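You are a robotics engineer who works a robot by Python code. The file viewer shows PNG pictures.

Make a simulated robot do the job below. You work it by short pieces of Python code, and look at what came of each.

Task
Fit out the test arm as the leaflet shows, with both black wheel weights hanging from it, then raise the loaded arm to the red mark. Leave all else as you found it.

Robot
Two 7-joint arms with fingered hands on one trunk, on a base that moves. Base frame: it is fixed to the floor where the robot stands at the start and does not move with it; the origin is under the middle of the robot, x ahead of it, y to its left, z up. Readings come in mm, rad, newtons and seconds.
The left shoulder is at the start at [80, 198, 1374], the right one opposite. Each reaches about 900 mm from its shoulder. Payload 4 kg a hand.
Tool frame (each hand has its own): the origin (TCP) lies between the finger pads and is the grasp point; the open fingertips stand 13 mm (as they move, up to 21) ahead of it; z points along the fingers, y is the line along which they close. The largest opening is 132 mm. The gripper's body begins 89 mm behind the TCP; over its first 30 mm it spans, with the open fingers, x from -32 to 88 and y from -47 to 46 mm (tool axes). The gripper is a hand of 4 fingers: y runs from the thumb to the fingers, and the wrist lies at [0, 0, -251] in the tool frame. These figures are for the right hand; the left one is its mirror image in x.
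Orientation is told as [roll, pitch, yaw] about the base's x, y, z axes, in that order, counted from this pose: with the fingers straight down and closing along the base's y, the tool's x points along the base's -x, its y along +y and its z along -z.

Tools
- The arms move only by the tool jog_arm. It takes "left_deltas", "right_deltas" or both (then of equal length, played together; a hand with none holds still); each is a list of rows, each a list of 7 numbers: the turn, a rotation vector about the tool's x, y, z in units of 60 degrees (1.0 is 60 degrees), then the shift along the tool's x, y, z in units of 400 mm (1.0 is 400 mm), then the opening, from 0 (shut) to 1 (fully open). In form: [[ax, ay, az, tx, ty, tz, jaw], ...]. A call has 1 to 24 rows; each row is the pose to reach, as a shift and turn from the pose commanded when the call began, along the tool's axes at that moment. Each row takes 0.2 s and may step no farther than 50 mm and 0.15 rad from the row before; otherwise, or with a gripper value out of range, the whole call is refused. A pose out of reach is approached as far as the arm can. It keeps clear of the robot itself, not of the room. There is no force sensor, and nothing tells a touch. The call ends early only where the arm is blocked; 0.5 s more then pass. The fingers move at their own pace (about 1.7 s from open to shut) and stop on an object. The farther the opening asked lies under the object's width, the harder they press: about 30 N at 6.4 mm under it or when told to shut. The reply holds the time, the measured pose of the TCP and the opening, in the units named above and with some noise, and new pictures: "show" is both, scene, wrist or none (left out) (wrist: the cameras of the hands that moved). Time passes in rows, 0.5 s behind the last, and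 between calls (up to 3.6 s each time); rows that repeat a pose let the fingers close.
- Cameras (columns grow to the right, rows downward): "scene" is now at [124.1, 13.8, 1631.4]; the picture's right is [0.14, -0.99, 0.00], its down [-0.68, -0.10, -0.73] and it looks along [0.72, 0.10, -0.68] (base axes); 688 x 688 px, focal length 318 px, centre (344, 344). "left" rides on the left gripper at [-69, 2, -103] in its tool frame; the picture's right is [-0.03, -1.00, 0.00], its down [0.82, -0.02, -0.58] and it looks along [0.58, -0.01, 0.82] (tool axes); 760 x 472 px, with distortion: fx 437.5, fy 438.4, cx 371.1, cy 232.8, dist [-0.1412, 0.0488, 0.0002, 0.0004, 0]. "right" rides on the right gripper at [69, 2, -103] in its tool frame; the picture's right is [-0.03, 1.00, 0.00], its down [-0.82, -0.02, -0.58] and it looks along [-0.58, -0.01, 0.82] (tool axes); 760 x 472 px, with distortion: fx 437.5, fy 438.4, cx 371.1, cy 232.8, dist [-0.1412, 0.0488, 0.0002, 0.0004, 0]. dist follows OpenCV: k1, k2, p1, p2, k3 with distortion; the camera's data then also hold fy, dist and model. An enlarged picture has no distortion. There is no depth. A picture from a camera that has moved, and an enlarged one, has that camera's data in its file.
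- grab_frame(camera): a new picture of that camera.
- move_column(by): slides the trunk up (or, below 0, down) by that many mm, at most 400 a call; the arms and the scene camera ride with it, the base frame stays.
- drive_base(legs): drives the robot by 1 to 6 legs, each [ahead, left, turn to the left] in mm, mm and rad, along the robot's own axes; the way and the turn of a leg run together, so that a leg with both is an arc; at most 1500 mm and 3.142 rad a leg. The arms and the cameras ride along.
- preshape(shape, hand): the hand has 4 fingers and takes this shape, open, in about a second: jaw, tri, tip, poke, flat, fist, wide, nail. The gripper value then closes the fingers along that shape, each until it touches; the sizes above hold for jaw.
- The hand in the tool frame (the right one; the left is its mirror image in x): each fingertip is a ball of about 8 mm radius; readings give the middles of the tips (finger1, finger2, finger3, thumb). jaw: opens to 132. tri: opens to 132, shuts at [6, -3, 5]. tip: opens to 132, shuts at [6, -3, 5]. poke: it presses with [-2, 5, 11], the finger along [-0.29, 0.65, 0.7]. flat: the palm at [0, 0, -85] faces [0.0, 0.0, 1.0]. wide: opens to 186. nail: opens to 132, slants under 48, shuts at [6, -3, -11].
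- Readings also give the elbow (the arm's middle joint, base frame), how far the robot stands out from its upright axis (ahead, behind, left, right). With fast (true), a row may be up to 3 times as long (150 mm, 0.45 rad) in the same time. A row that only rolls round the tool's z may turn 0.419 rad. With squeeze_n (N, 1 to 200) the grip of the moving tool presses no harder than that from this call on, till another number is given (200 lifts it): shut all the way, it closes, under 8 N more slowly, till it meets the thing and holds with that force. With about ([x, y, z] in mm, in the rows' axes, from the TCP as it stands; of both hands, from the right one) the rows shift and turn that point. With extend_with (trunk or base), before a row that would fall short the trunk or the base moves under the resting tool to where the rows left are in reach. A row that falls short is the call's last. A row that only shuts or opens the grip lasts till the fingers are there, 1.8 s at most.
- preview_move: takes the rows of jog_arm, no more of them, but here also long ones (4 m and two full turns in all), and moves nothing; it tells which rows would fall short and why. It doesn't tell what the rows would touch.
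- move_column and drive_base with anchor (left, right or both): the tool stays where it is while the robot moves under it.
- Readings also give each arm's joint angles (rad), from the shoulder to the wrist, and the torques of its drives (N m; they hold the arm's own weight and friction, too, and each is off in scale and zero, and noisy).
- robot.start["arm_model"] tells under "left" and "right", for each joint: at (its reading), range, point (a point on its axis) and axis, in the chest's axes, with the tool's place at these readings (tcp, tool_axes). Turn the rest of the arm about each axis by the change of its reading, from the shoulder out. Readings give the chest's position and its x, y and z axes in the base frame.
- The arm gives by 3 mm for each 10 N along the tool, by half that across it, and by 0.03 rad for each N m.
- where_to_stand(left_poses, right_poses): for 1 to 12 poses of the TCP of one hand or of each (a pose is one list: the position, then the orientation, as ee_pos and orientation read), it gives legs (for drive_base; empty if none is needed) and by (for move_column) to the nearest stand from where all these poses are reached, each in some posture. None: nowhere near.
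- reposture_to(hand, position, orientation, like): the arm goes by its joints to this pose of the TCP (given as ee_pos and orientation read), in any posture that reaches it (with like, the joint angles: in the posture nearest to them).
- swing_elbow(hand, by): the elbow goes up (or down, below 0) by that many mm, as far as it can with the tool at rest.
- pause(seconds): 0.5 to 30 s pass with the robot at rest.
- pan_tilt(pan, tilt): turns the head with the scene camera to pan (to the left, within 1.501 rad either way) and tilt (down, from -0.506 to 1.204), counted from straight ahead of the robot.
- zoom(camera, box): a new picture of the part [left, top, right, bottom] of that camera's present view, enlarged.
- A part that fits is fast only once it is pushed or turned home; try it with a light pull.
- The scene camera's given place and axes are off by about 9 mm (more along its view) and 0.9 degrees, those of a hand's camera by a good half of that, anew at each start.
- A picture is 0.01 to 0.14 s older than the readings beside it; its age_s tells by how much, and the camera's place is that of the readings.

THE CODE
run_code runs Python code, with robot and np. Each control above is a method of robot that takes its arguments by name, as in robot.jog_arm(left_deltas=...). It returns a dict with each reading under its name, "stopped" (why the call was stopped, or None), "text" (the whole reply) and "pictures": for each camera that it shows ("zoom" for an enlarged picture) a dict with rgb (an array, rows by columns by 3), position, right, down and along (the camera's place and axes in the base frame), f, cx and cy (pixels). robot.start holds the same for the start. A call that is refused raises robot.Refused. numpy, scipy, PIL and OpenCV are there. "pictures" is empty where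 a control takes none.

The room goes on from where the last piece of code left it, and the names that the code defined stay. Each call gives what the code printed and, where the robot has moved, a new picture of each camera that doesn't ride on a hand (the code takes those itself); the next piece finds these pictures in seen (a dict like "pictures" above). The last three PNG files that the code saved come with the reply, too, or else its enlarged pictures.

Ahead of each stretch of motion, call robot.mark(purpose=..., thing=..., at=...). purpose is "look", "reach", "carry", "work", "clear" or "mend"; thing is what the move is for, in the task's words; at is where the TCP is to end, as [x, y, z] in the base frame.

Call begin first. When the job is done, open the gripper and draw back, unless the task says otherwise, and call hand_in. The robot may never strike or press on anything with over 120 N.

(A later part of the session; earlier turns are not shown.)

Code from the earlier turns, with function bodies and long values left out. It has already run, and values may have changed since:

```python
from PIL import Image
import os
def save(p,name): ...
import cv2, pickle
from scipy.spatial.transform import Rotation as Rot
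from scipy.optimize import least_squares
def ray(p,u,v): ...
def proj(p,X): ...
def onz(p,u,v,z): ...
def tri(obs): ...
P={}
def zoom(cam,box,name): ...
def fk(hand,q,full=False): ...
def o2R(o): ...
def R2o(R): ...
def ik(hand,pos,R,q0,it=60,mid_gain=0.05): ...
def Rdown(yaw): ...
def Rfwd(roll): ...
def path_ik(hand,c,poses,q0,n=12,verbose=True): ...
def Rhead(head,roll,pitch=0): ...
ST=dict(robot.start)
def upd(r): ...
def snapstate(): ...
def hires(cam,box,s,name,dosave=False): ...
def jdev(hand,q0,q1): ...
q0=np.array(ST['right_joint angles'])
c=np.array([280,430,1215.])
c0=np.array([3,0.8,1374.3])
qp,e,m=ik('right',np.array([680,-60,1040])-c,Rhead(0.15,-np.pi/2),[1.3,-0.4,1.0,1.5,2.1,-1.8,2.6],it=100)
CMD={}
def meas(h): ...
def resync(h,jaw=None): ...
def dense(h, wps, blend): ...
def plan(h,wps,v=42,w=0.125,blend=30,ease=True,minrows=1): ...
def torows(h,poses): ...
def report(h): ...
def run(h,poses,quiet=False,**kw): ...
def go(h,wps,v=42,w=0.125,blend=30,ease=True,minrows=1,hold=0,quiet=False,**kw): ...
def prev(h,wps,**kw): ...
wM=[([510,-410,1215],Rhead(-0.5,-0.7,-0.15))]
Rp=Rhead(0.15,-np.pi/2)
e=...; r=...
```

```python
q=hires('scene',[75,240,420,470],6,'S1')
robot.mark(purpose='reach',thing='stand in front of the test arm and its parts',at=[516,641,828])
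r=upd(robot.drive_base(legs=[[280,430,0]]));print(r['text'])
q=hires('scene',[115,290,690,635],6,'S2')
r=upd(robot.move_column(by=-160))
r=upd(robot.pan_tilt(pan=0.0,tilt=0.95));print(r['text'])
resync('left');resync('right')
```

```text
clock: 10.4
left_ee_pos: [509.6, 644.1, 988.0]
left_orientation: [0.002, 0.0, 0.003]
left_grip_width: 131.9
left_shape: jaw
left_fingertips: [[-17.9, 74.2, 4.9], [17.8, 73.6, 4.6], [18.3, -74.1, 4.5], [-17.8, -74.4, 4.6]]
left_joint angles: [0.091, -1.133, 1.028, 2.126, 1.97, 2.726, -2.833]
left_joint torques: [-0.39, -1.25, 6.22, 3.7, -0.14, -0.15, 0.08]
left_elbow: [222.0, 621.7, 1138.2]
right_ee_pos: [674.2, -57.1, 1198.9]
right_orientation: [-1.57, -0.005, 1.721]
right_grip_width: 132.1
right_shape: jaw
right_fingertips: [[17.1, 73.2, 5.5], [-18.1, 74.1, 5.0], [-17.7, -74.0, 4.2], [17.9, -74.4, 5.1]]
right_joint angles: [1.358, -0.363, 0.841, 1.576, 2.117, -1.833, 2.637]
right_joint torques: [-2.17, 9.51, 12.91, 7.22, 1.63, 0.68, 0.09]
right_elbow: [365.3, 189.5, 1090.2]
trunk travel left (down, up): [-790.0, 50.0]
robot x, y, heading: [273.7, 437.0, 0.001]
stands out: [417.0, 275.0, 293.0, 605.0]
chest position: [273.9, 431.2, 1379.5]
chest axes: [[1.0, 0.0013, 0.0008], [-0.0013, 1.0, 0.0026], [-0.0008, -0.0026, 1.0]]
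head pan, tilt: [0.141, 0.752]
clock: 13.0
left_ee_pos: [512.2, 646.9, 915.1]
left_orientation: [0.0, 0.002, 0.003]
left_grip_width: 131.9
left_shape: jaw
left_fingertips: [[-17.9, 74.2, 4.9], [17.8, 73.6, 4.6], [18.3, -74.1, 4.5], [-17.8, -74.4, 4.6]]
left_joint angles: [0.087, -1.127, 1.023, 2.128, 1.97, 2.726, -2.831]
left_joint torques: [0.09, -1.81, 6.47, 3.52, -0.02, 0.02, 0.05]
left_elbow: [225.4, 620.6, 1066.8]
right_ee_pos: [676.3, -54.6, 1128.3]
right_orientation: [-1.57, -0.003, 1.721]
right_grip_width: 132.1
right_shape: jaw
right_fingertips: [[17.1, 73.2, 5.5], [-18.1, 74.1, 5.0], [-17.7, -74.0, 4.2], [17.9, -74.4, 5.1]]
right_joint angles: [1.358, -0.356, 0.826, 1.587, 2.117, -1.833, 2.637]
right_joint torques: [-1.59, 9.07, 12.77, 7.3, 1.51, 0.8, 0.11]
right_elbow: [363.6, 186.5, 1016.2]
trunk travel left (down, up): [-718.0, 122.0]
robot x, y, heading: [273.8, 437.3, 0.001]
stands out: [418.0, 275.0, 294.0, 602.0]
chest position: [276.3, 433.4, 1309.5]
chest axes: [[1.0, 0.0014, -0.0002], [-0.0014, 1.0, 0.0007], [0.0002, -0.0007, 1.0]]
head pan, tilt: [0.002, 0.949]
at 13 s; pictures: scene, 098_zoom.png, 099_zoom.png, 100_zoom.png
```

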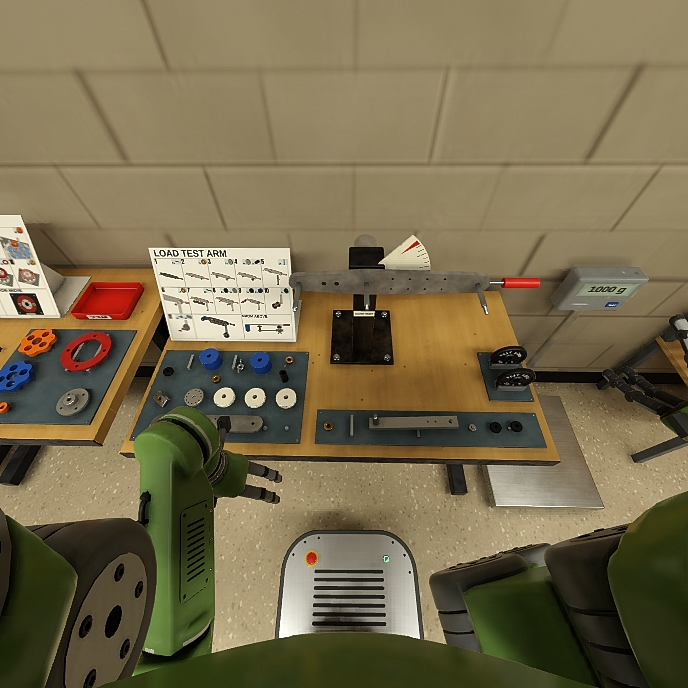

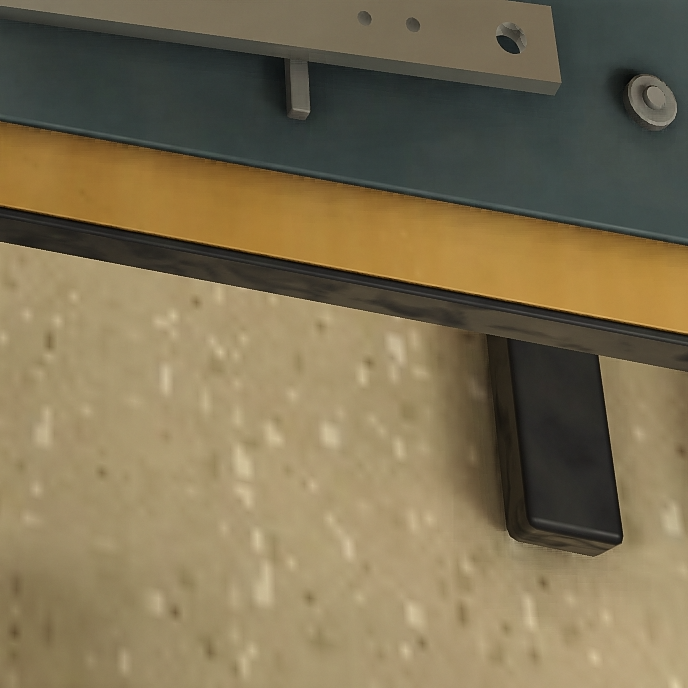

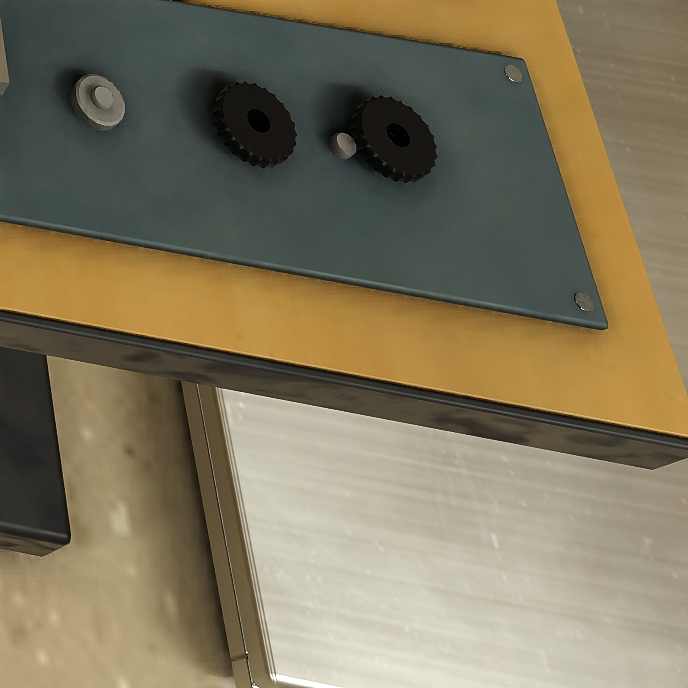

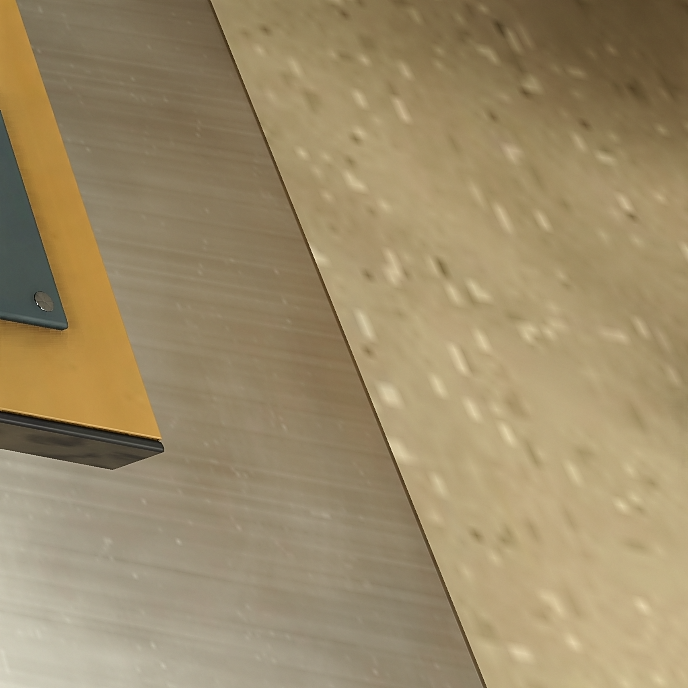

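```python
print({k:v for k,v in r['pictures']['scene'].items() if k!='rgb'})
print({k:v for k,v in seen['scene'].items() if k!='rgb'})
q=hires('scene',[115,225,575,455],6,'S3',True)
print({k:v for k,v in q.items() if k not in('rgb','st')})
rr=robot.grab_frame(camera='right');save(rr['pictures']['right'],'right.png');print(rr['pictures']['right']['position'])
```

```text
{'position': array([ 386.1,  434.3, 1550. ]), 'right': array([ 0., -1., -0.]), 'down': array([-0.81, -0.  , -0.58]), 'along': array([ 0.58,  0.  , -0.81]), 'f': 317.9, 'cx': 344.0, 'cy': 344.0, 'age_s': 0.089}
{'position': array([ 386.1,  434.3, 1550. ]), 'right': array([ 0., -1., -0.]), 'down': array([-0.81, -0.  , -0.58]), 'along': array([ 0.58,  0.  , -0.81]), 'f': 317.9, 'cx': 344.0, 'cy': 344.0, 'age_s': 0.089}
{'position': array([ 386.1,  434.3, 1550. ]), 'right': array([ 0., -1., -0.]), 'down': array([-0.81, -0.  , -0.58]), 'along': array([ 0.58,  0.  , -0.81]), 'f': 1906.9, 'cx': np.float64(1373.6), 'cy': np.float64(713.8), 'age_s': 0.089, 'cam': 'scene'}
[ 584.3 -138.3 1126.5]
at 13 s; pictures: right.png
```

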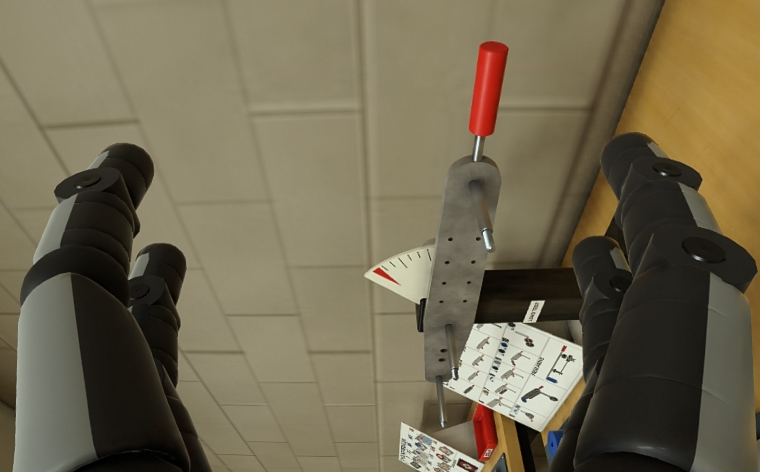

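View /workdir/runs/start0/S3.png

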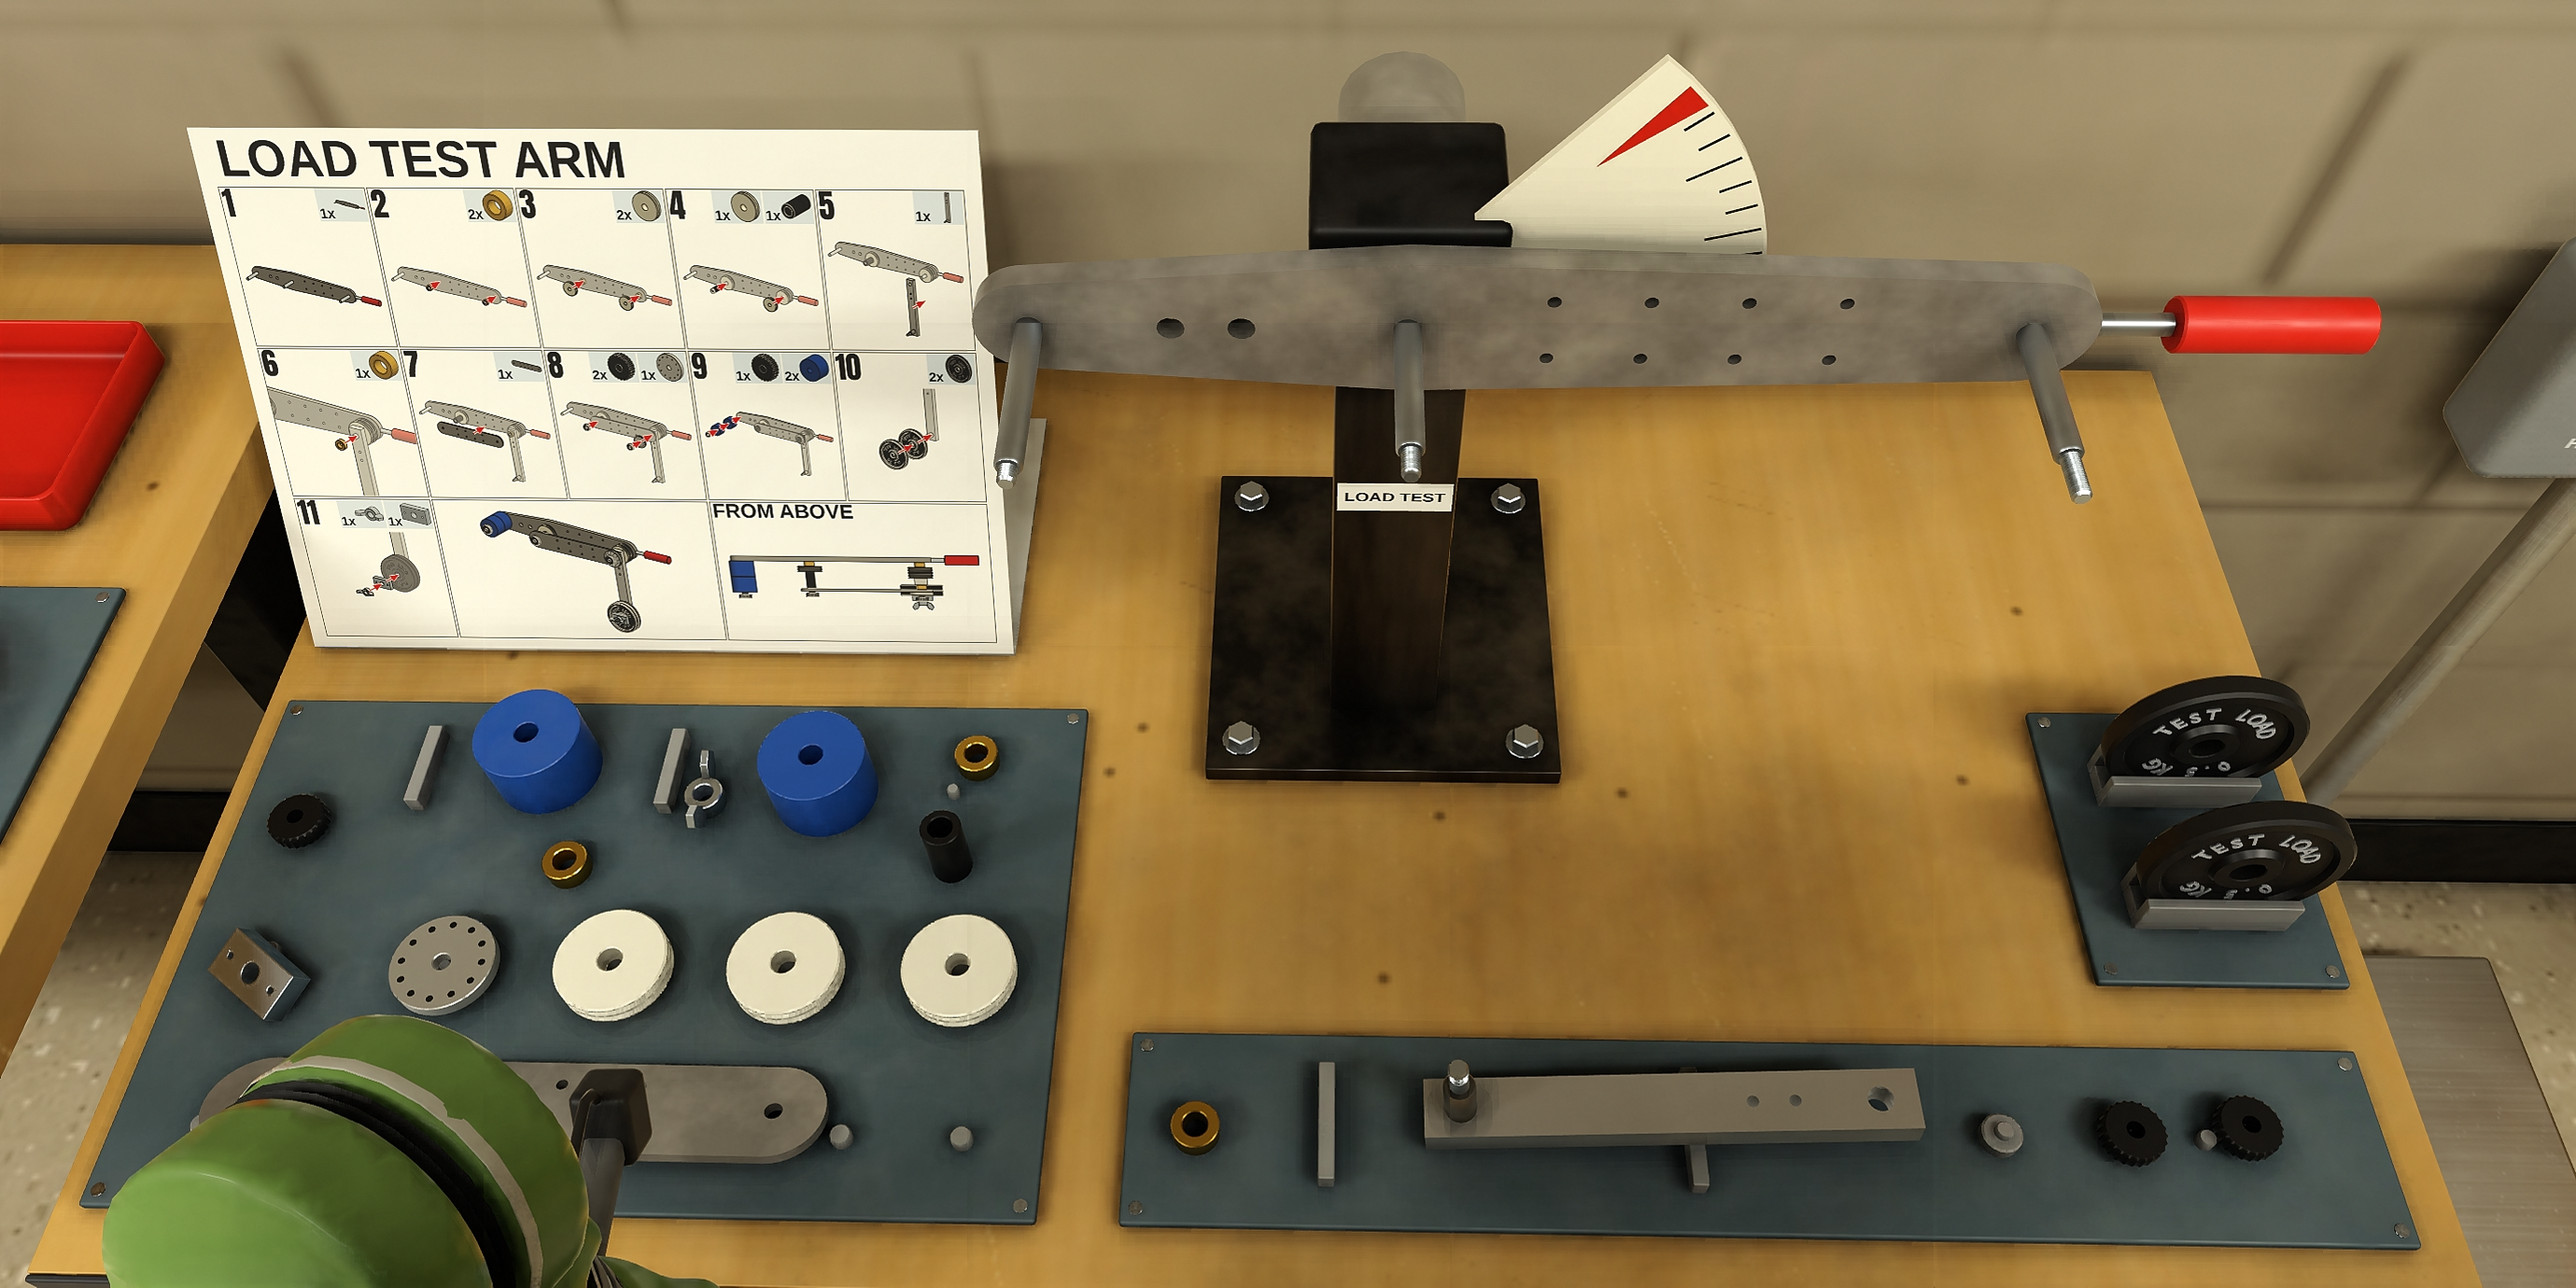

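```python
q=hires('scene',[148,243,300,345],8,'leaf');
im=q['rgb'];print(im.shape)
Image.fromarray(im).resize((int(im.shape[1]*1.3),int(im.shape[0]*1.3)),Image.LANCZOS).save('leaf.png')
print(os.listdir('.')[:10])
```

```text
(816, 1216, 3)
['a1.png', 's0_front2.png', 'now.json', 's0_mat2.png', '.link', 'S3.png', 'a3.png', 'a2.png', 'leaf.png', 's0_mat1.png']
at 13 s; pictures: leaf.png
```

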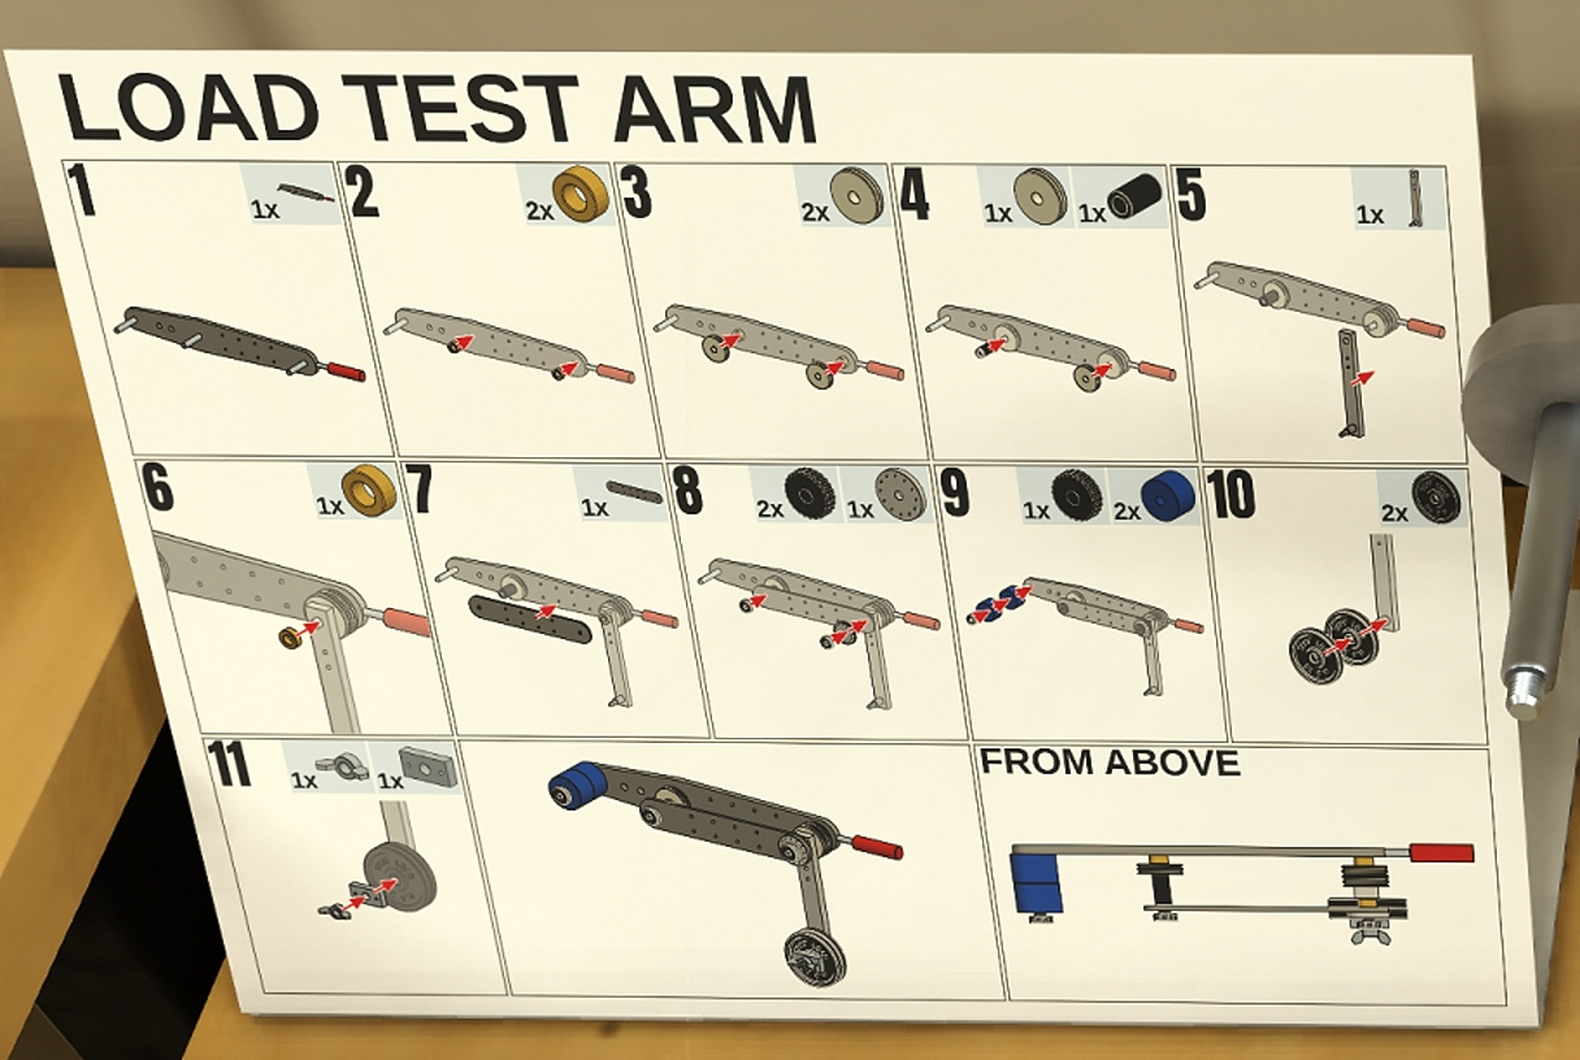

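```python
q=hires('right',[350,30,603,472],5,'R3',True);print(q['rgb'].shape)
save(P['S1'],'S1.png');print(P['S1']['rgb'].shape)
```

```text
(2196, 1299, 3)
(1380, 2069, 3)
at 13 s; pictures: none, as the robot has not moved
```

View /workdir/runs/start0/S1.png

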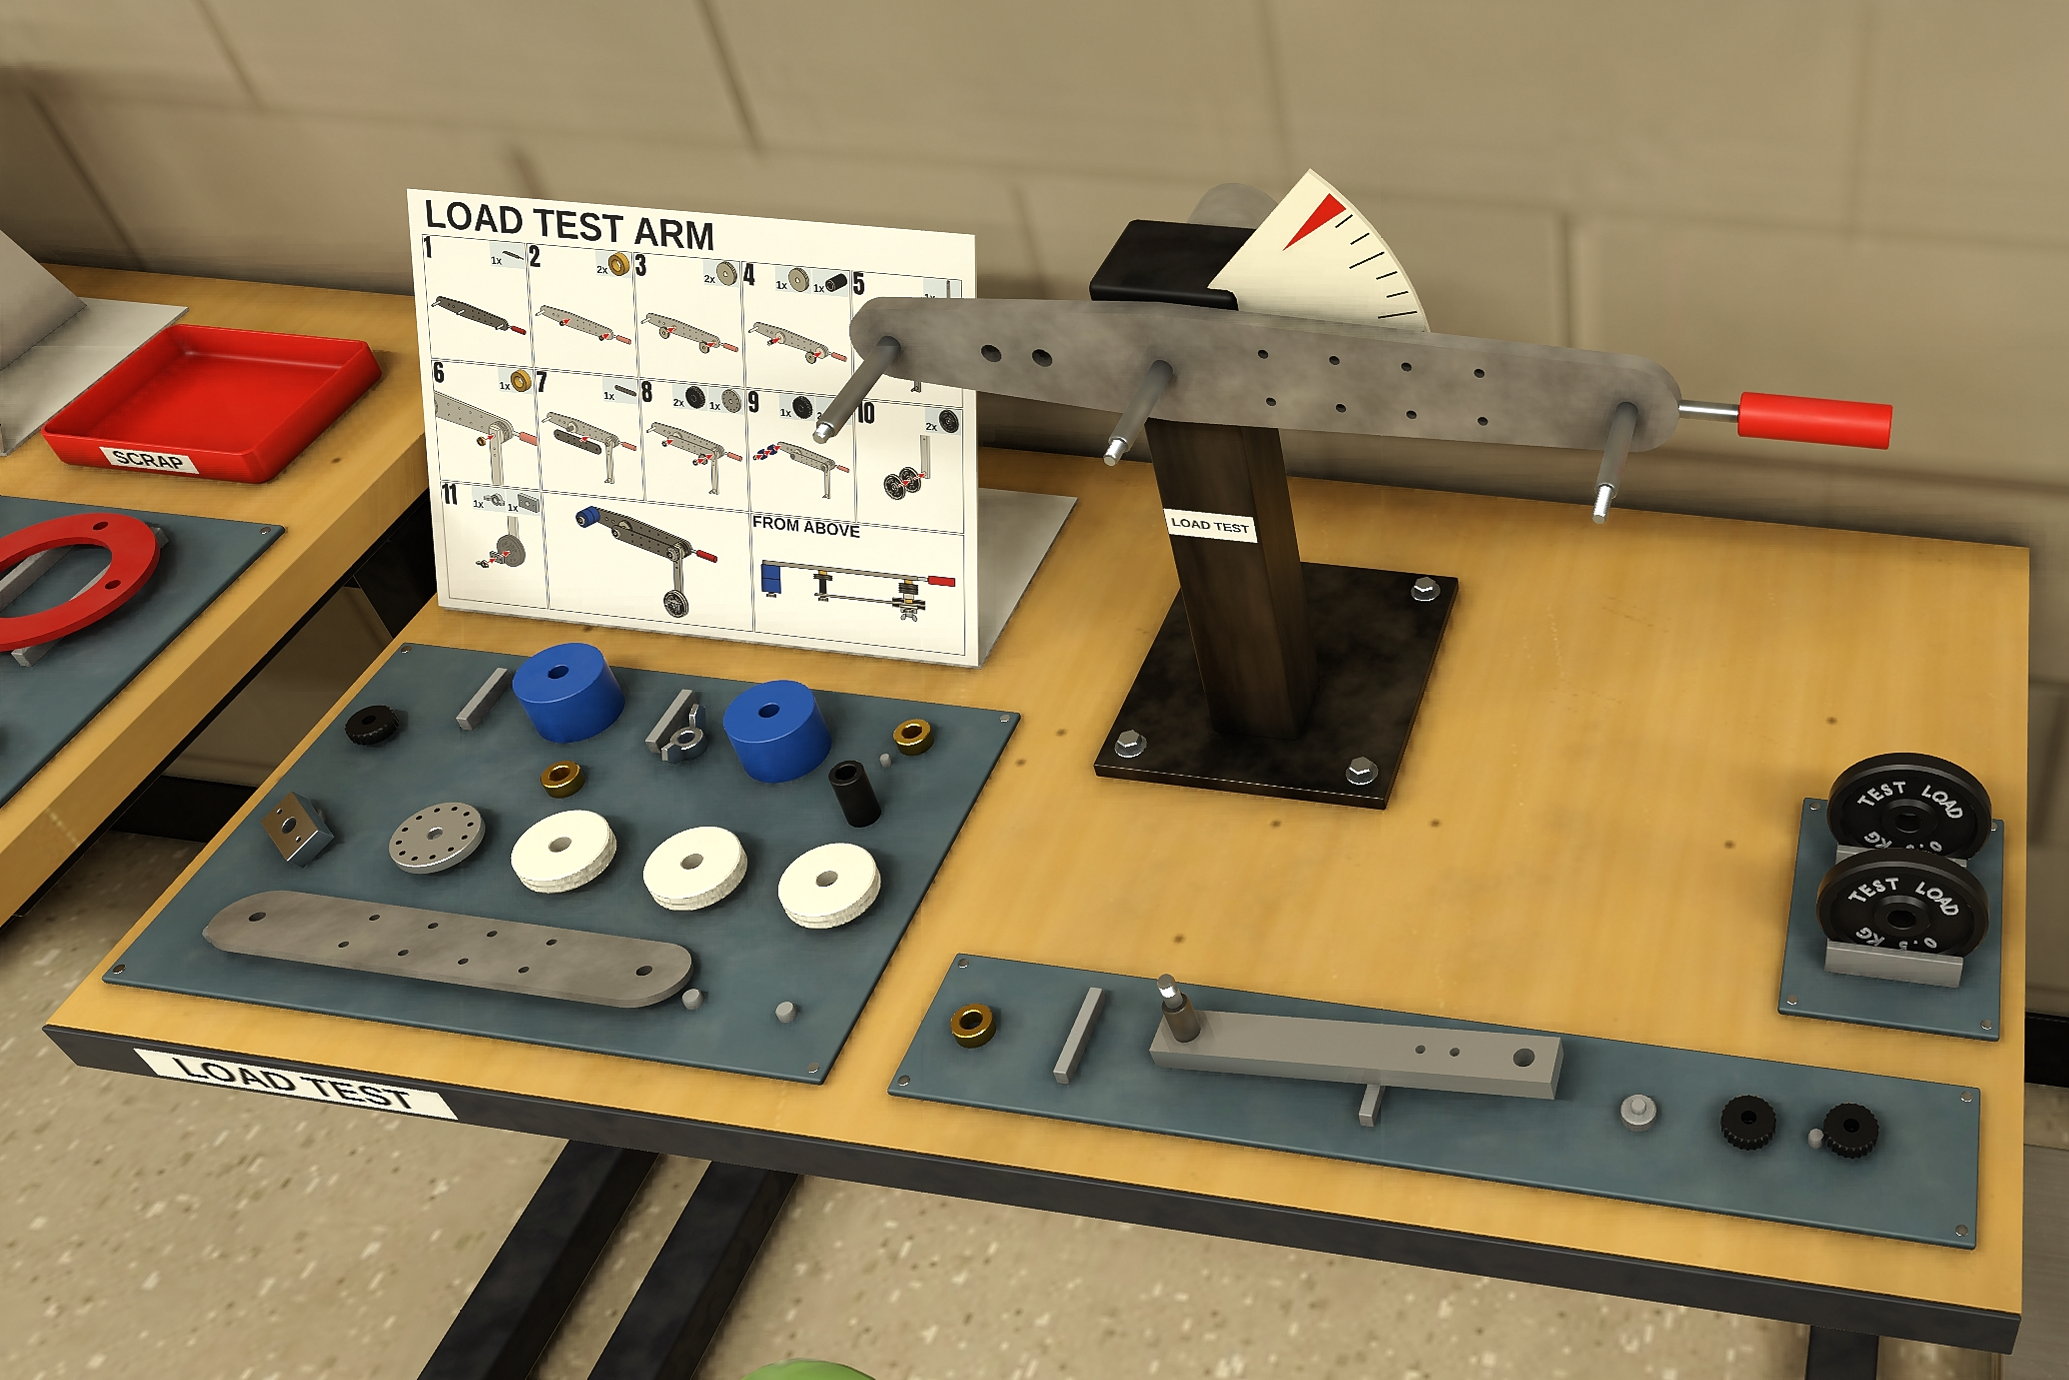

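View /workdir/runs/start0/R3.png

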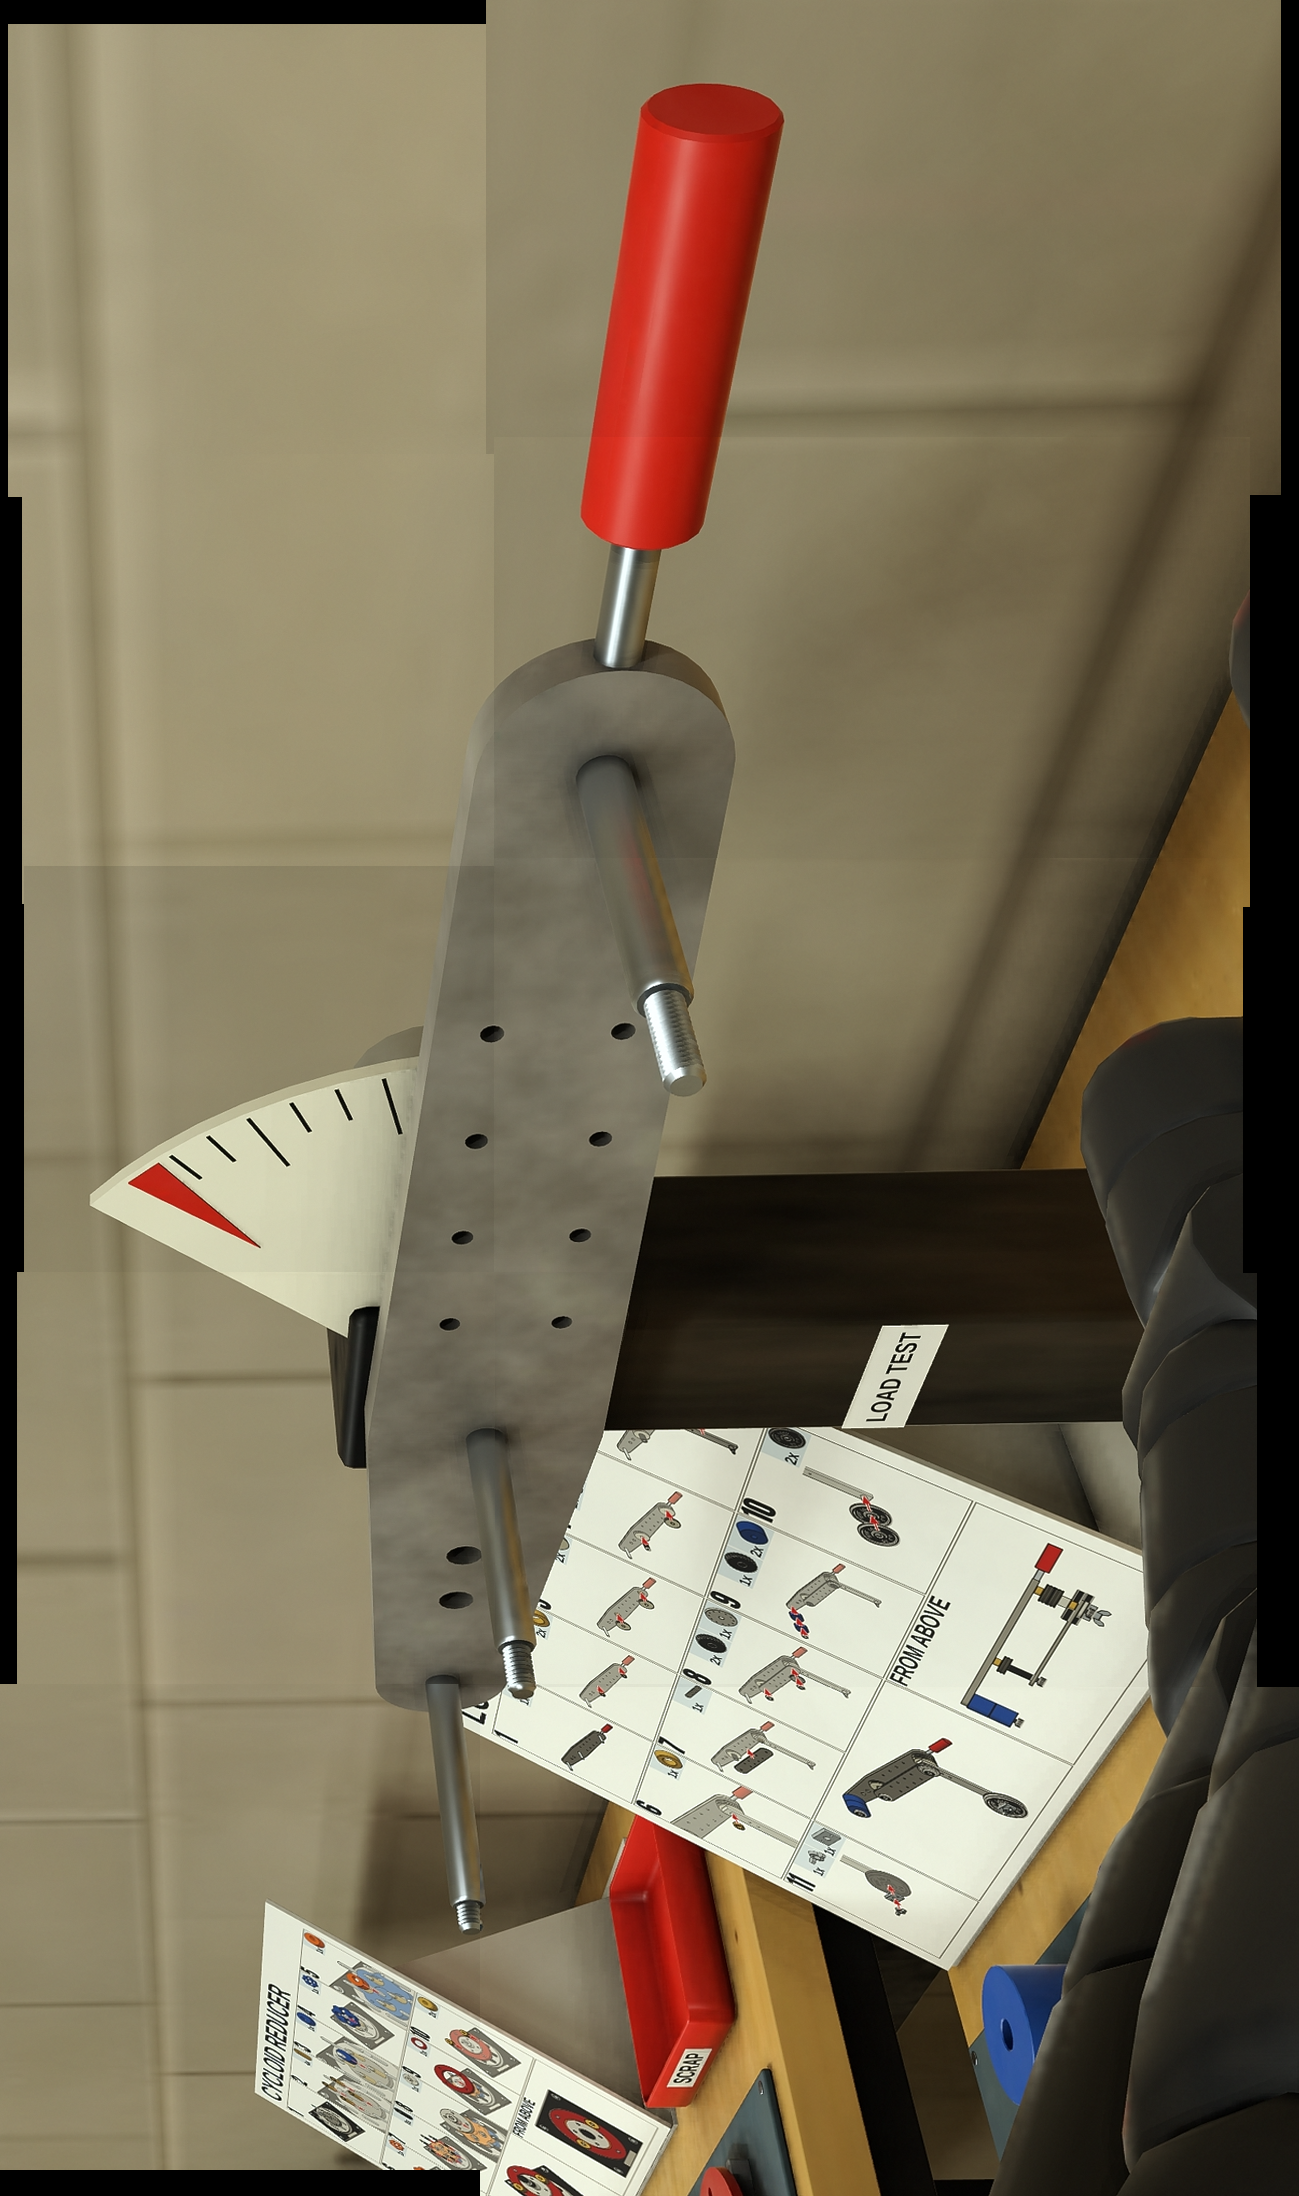

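```python
k3=2759/2576
raw={
'mBL':[(404,650),(296,710),None,None],'mBR':[(1004,718),(1073,719),(1709,722),None],'mFL':[(119,969),(97,1189),None,None],'mFR':[(813,1069),(1020,1206),None,None],
'fBL':[(962,962),(1147,1045),None,None],'fFL':[(903,1080),(1135,1208),None,None],'fBR':[(1966,1097),(2345,1064),(455,361),None],'fFR':[(1961,1231),(2401,1231),(445,156),None],
'wBL':[(1815,806),(2043,722),(667,733),None],'wFL':[(1791,1000),(2110,968),(683,467),None],'wFR':[(1986,1024),(2332,971),(439,468),None],
'k1':[(1729,844),(1962,780),(766,671),None],'k2':[(1435,823),(1622,793),(1137,651),None],'k3':[(1831,720),(2016,611),(650,843),None],'k4':[(1179,939),(1384,978),(1499,440),None],
'k5':[(1275,824),(1439,816),None,None],'k6':[(1061,732),(1142,727),(1625,713),None],'k7':[(1020,762),(1109,772),(1688,665),None],
'h1':[(1263,354),(1554,302),None,(449,1324)],'h2':[(1334,360),(1651,303),None,(462,1237)],'h3':[(1406,366),(1749,303),None,(476,1141)],'h4':[(1479,373),(1847,304),None,(491,1033)],
'g1':[(1271,401),(1546,358),None,(561,1322)],'g2':[(1341,408),(1640,358),None,(580,1235)],'g3':[(1411,414),(1734,359),None,(600,1138)],'g4':[(1482,421),(1829,360),None,(623,1031)],
'b1':[(991,353),(1170,328),None,(456,1600)],'b2':[(1042,357),(1241,328),None,(464,1555)],
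'tL':[(819,436),(1005,481),None,(472,1929)],'tM':[(1111,459),(1411,474),None,(522,1692)],'tR':[(1600,518),(2082,496),None,(684,1085)],
'red':[(1283,250),(1597,166),None,(260,1247)],
'lTL':[(1163,509),(1337,483),None,(843,1427)],'lTR':[(1255,517),(1453,484),None,(883,1326)],'lBR':[(1257,543),(1451,512),None,(948,1324)],'lBL':[(1169,535),(1338,510),None,(904,1426)],
'fTL':[(407,189),(187,128),None,None],'fTR':[(974,236),(978,131),None,None],
'hs1':[(1420,1049),(1753,1101),(1207,292),None],'hs2':[(1454,1052),(1795,1100),(1159,294),None],'hh':[(1523,1057),(1880,1099),(1063,297),None]}
OBS={}
for k,v in raw.items():
    for n,uv in zip(['S1','S3','R0','R3'],v):
        if uv: OBS[(n,k)]=(np.array(uv,float)+0.5)*(k3 if n=='S3' else 1)
def blob(p,uv,rad=12):
    # centre of a dark spot on a lighter ground
    x,y=int(uv[0]),int(uv[1]);g=p['rgb'][max(0,y-rad):y+rad+1,max(0,x-rad):x+rad+1].astype(float).mean(2)
    if g.shape!=(2*rad+1,2*rad+1): return None
    bg=np.median(np.r_[g[0],g[-1],g[:,0],g[:,-1]]);lo=np.percentile(g,2)
    w=np.clip((bg-g)/(bg-lo+1e-6),0,1);w=np.clip((w-0.2)/0.25,0,1)
    n,lab=cv2.connectedComponents((w>0).astype(np.uint8))
    if n<2: return None
    i=np.argmax([ (w*(lab==j)).sum() for j in range(1,n)])+1;w=w*(lab==i)
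    yy,xx=np.mgrid[:g.shape[0],:g.shape[1]]
    return np.array([x-rad+(w*xx).sum()/w.sum()+0.5,y-rad+(w*yy).sum()/w.sum()+0.5])
for (n,k),uv in list(OBS.items()):
    if k[0] in 'khgb' and k not in('hh','hs1','hs2'):
        b=blob(P[n],uv,{'k':14,'h':17,'g':17,'b':24}[k[0]])
        if b is not None and np.linalg.norm(b-uv)<3: OBS[(n,k)]=b
        else: print('no blob',n,k,b,uv)
MNT={c:np.zeros(6) for c in('scene','left','right')};DP={};LM={}
def camR(p):
    U,_,Vt=np.linalg.svd(np.stack([p['right'],p['down'],p['along']],1));return U@Vt
def corr(p,m=None,d=None):
    m=MNT[p['cam']] if m is None else m
    if d is not None: m=m+d
    R=camR(p);R2=R@Rot.from_rotvec(m[3:]/1000).as_matrix()
    q=dict(p);q.update(position=np.array(p['position'])+R@m[:3],right=R2[:,0],down=R2[:,1],along=R2[:,2]);return q
def C(n): return corr(P[n],None,DP.get(n))
EXTRA=[]
SIG={}
def ba(verbose=True):
    pics=sorted({n for n,k in OBS});lms=sorted({k for n,k in OBS if sum(1 for a,b in OBS if b==k)>=2})
    for k in lms:
        if k not in LM: LM[k]=tri([(C(n),*uv) for (n,kk),uv in OBS.items() if kk==k])[0]
    cams=['scene','left','right'];li={k:i for i,k in enumerate(lms)}
    x0=np.r_[np.concatenate([MNT[c] for c in cams]),np.concatenate([DP.get(n,np.zeros(6)) for n in pics]),np.concatenate([LM[k] for k in lms])]
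    byp={n:[(li[k],uv) for (a,k),uv in OBS.items() if a==n and k in li] for n in pics}
    def un(x): return {c:x[6*i:6*i+6] for i,c in enumerate(cams)},{n:x[18+6*i:24+6*i] for i,n in enumerate(pics)},x[18+6*len(pics):].reshape(-1,3)
    def f(x):
        m,d,X=un(x);r=[]
        for n in pics:
            if not byp[n]: continue
            q=corr(P[n],m[P[n]['cam']],d[n]);idx=[i for i,_ in byp[n]]
            r.append(((np.atleast_2d(proj(q,X[idx]))-np.array([uv for _,uv in byp[n]]))/(P[n]['f']/1900*0.9)).ravel())
        for c in cams: r.append(m[c]/(np.array([6,6,9,10,10,10.])*(1 if c=='scene' else 0.6)))
        for n in pics: r.append(d[n]/SIG.get(n,np.array([.25,.25,.25,1,1,1.])))
        L={k:X[i] for k,i in li.items()}
        for e in EXTRA: r.append(np.atleast_1d(e(L,m)))
        return np.concatenate(r)
    s=least_squares(f,x0,loss='soft_l1',f_scale=2.0,x_scale=1.0)
    m,d,X=un(s.x);MNT.update({c:m[c].copy() for c in cams});DP.update({n:d[n].copy() for n in pics});LM.update({k:X[i].copy() for k,i in li.items()})
    cov=np.linalg.inv(s.jac.T@s.jac);sd=np.sqrt(np.diag(cov));sm,_,sX=un(sd)
    if verbose:
        for c in cams: print(c,MNT[c],'+-',sm[c])
        for n in pics:
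            e=[(np.linalg.norm(proj(C(n),LM[k])-uv),k) for (a,k),uv in OBS.items() if a==n and k in li]
            if e: print(n,len(e),'rms %.2f'%np.sqrt(np.mean([a*a for a,_ in e])),'worst %.1f %s'%max(e),DP[n])
    return {k:sX[i] for k,i in li.items()}
TBL=['k1','k2','k3','k4','k5','k6','k7'];SCR=['mBL','mBR','mFL','mFR','fBL','fFL','fBR','fFR','wBL','wFL','wFR']
def flat(L,m):
    a=np.array([L[k][2] for k in TBL]);b=np.array([L[k][2] for k in SCR]);c=np.array([L[k][2] for k in ['tL','tM','tR']])
    return np.r_[(a-a.mean())/0.2,(b-b.mean())/0.2]
EXTRA=[flat]
sd=ba()
for k in LM: print(k,LM[k],sd[k])
```

```text
no blob S1 k7 [1008.93  753.58] [1020.5  762.5]
scene [ -2.06  -3.63  -6.67  -1.86 -10.54   5.49] +- [2.41 1.83 3.23 1.96 1.37 1.97]
left [-0.  0. -0. -0.  0. -0.] +- [3.6 3.6 5.4 6.  6.  6. ]
right [ 0.16 -1.2  -3.94 -2.98 -4.97 -1.08] +- [2.23 0.82 2.96 1.81 1.44 1.94]
R0 15 rms 0.20 worst 0.4 wFR [-0.06 -0.01 -0.07 -0.18 -0.49 -0.4 ]
R3 18 rms 0.50 worst 1.0 tL [0.06 0.01 0.06 0.1  0.35 0.37]
S1 41 rms 0.77 worst 2.7 lTR [ 0.01  0.04  0.05 -0.26  0.15 -0.07]
S3 41 rms 0.45 worst 1.0 tR [-0.02 -0.04 -0.05  0.24 -0.25  0.13]
b1 [ 938.76  492.95 1028.53] [2.   2.37 2.32]
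b2 [ 938.28  462.95 1028.51] [1.98 2.36 2.3 ]
fBL [756.12 518.23 704.53] [2.   2.39 2.49]
fBR [745.13 -86.28 704.52] [2.27 2.13 2.49]
fFL [671.91 519.75 704.51] [1.97 2.4  2.49]
fFR [661.08 -84.48 704.48] [2.22 2.12 2.49]
fTL [1163.92 1028.79  961.62] [4.82 4.82 3.71]
fTR [1153.92  606.68  963.29] [3.17 2.71 2.88]
g1 [ 935.94  332.83 1012.4 ] [1.93 2.33 2.23]
g2 [ 935.25  292.83 1012.39] [1.92 2.32 2.22]
g3 [ 934.51  252.76 1012.38] [1.91 2.32 2.21]
g4 [ 933.82  212.66 1012.36] [1.91 2.32 2.19]
h1 [ 936.04  332.84 1044.41] [1.93 2.33 2.23]
h2 [ 935.28  292.8  1044.41] [1.92 2.33 2.22]
h3 [ 934.54  252.68 1044.4 ] [1.91 2.33 2.21]
h4 [ 933.88  212.62 1044.41] [1.91 2.33 2.19]
hh [712.73 162.1  740.36] [2.05 2.17 2.47]
hs1 [713.67 221.54 735.27] [2.02 2.2  2.47]
hs2 [713.54 201.77 736.72] [2.03 2.19 2.47]
k1 [917.44  66.31 698.06] [2.27 2.17 2.47]
k2 [909.62 258.37 698.07] [2.13 2.24 2.47]
k3 [1037.06    7.92  698.05] [2.51 2.21 2.47]
k4 [796.2  395.96 698.09] [2.   2.29 2.47]
k5 [895.3  361.81 698.06] [2.1  2.3  2.47]
k6 [955.12 530.65 698.04] [2.13 2.44 2.47]
k7 [924.69 548.19 698.04] [2.1  2.44 2.47]
lBL [956.83 420.01 888.11] [1.96 2.34 2.29]
lBR [955.69 364.31 888.33] [1.95 2.32 2.27]
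lTL [957.46 420.71 907.49] [1.96 2.35 2.29]
lTR [955.97 364.43 908.06] [1.95 2.34 2.26]
mBL [ 964.66 1025.21  704.5 ] [2.53 3.25 2.5 ]
mBR [957.04 570.76 704.54] [2.14 2.51 2.49]
mFL [ 681.14 1030.05  704.48] [2.31 3.22 2.49]
mFR [672.57 575.43 704.48] [1.99 2.45 2.49]
red [ 955.58  320.15 1098.03] [1.95 2.35 2.24]
tL [ 852.96  554.75 1028.52] [2.   2.37 2.36]
tM [ 855.    394.21 1028.84] [1.93 2.31 2.26]
tR [ 841.76  134.24 1028.84] [1.89 2.3  2.18]
wBL [952.46  14.45 704.5 ] [2.4  2.18 2.49]
wFL [798.1   17.08 704.48] [2.21 2.14 2.49]
wFR [796.08 -97.2  704.5 ] [2.33 2.13 2.49]
at 13 s; pictures: none, as the robot has not moved
```

```python
pp={'bushA':[(912,731),(976,752)],'bushB':[(560,774),(565,859)],'bushC':[(971,1019),(1194,1125)],'sleeve':[(846,772),(939,826)],
'w1':[(562,845),(609,959)],'w2':[(692,861),(783,961)],'w3':[(826,878),(957,964)],'blue1':[(557,672),(525,732)],'blue2':[(769,710),(811,754)],
'wing':[(688,737),(703,794)],'perf':[(434,833),(441,961)],'nut3':[(369,720),(296,816)],'rect':[(288,826),(250,972)],'plR':[(644,970),(773,1111)],
'nutL':[(1748,1116),(2136,1129)],'nutR':[(1851,1125),(2250,1123)],'htip':[(1166,981),(1457,1068)],'wh1':[(1901,918),(2253,871)],'wh2':[(1908,821),(2207,745)]}
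PT={}
for k,(a,b) in pp.items():
    X,e=tri([(C('S1'),a[0]+.5,a[1]+.5),(C('S3'),(b[0]+.5)*k3,(b[1]+.5)*k3)]);PT[k]=X;print(k,X,e)
from PIL import ImageDraw
def ortho(p,c,ex,ey,half,s):
    # picture of the plane through c: ex to the right, ey upward, s px per mm
    hx,hy=(half,half) if np.isscalar(half) else half
    nx,ny=int(2*hx*s),int(2*hy*s)
    a=(np.arange(nx)+.5)/s-hx;b=hy-(np.arange(ny)+.5)/s
    X=np.array(c)+a[None,:,None]*np.array(ex)+b[:,None,None]*np.array(ey)
    uv=proj(p,X.reshape(-1,3)).reshape(ny,nx,2).astype(np.float32)-0.5
    return cv2.remap(p['rgb'],uv[...,0],uv[...,1],cv2.INTER_CUBIC)
def gridded(im,s,step=10,label='',circles=(),gain=1.0):
    if gain!=1: im=(255*(im/255.)**(1/gain)).astype(np.uint8)
    I=Image.fromarray(im);d=ImageDraw.Draw(I);H,W=im.shape[:2]
    for i in range(-40,41):
        for j in range(-40,41):
            x=W/2+i*step*s;y=H/2+j*step*s
            if 0<=x<W and 0<=y<H:
                l=6 if i==0 and j==0 else 2
                d.line([x-l,y,x+l,y],fill=(255,0,255));d.line([x,y-l,x,y+l],fill=(255,0,255))
    for r in circles:
        for t in np.arange(0,2*np.pi,4/(r*s)): d.point([W/2+r*s*np.cos(t),H/2+r*s*np.sin(t)],fill=(0,255,0))
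    d.text((3,3),label,fill=(255,255,0));return np.array(I)
def sheet(ims,cols,name):
    h=max(i.shape[0] for i in ims);w=max(i.shape[1] for i in ims);rows=-(-len(ims)//cols)
    S=np.zeros((rows*h,cols*w,3),np.uint8)
    for k,i in enumerate(ims): S[k//cols*h:k//cols*h+i.shape[0],k%cols*w:k%cols*w+i.shape[1]]=i
    Image.fromarray(S).save(name)
EX=np.array([0,-1.,0]);EY=np.array([1.,0,0])
sheet([gridded(ortho(C('S3'),PT[k],EX,EY,40,6),6,label=k,gain=1.4) for k in ['bushA','bushB','bushC','sleeve','w3','blue2','wing','perf','nut3','rect','nutL','nutR']],4,'a1.png')
```

```text
bushA [927.6  621.94 715.19] [0.05 0.05]
bushB [859.54 838.8  714.53] [0.2 0.2]
bushC [709.68 491.47 716.03] [0.59 0.59]
sleeve [862.55 630.42 743.9 ] [0.06 0.06]
w1 [796.58 797.9  721.99] [0.31 0.31]
w2 [792.92 705.91 726.07] [0.07 0.07]
w3 [790.64 615.59 727.11] [0. 0.]
blue1 [923.34 866.33 743.32] [0.09 0.09]
blue2 [908.15 705.59 743.87] [0.04 0.04]
wing [901.82 771.26 714.25] [0.84 0.84]
perf [795.9  886.08 720.79] [0.01 0.01]
nut3 [884.97 992.47 718.32] [0.06 0.06]
rect [790.61 985.76 718.42] [0.37 0.37]
plR [716.42 700.19 716.43] [0.21 0.21]
nutL [705.27  34.9  720.45] [0.04 0.04]
nutR [709.07 -22.06 718.08] [0.08 0.08]
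htip [717.16 365.8  767.21] [0.05 0.05]
wh1 [825.02 -41.8  758.99] [0.48 0.48]
wh2 [903.48 -43.54 755.01] [0.4 0.4]
at 13 s; pictures: a1.png
```

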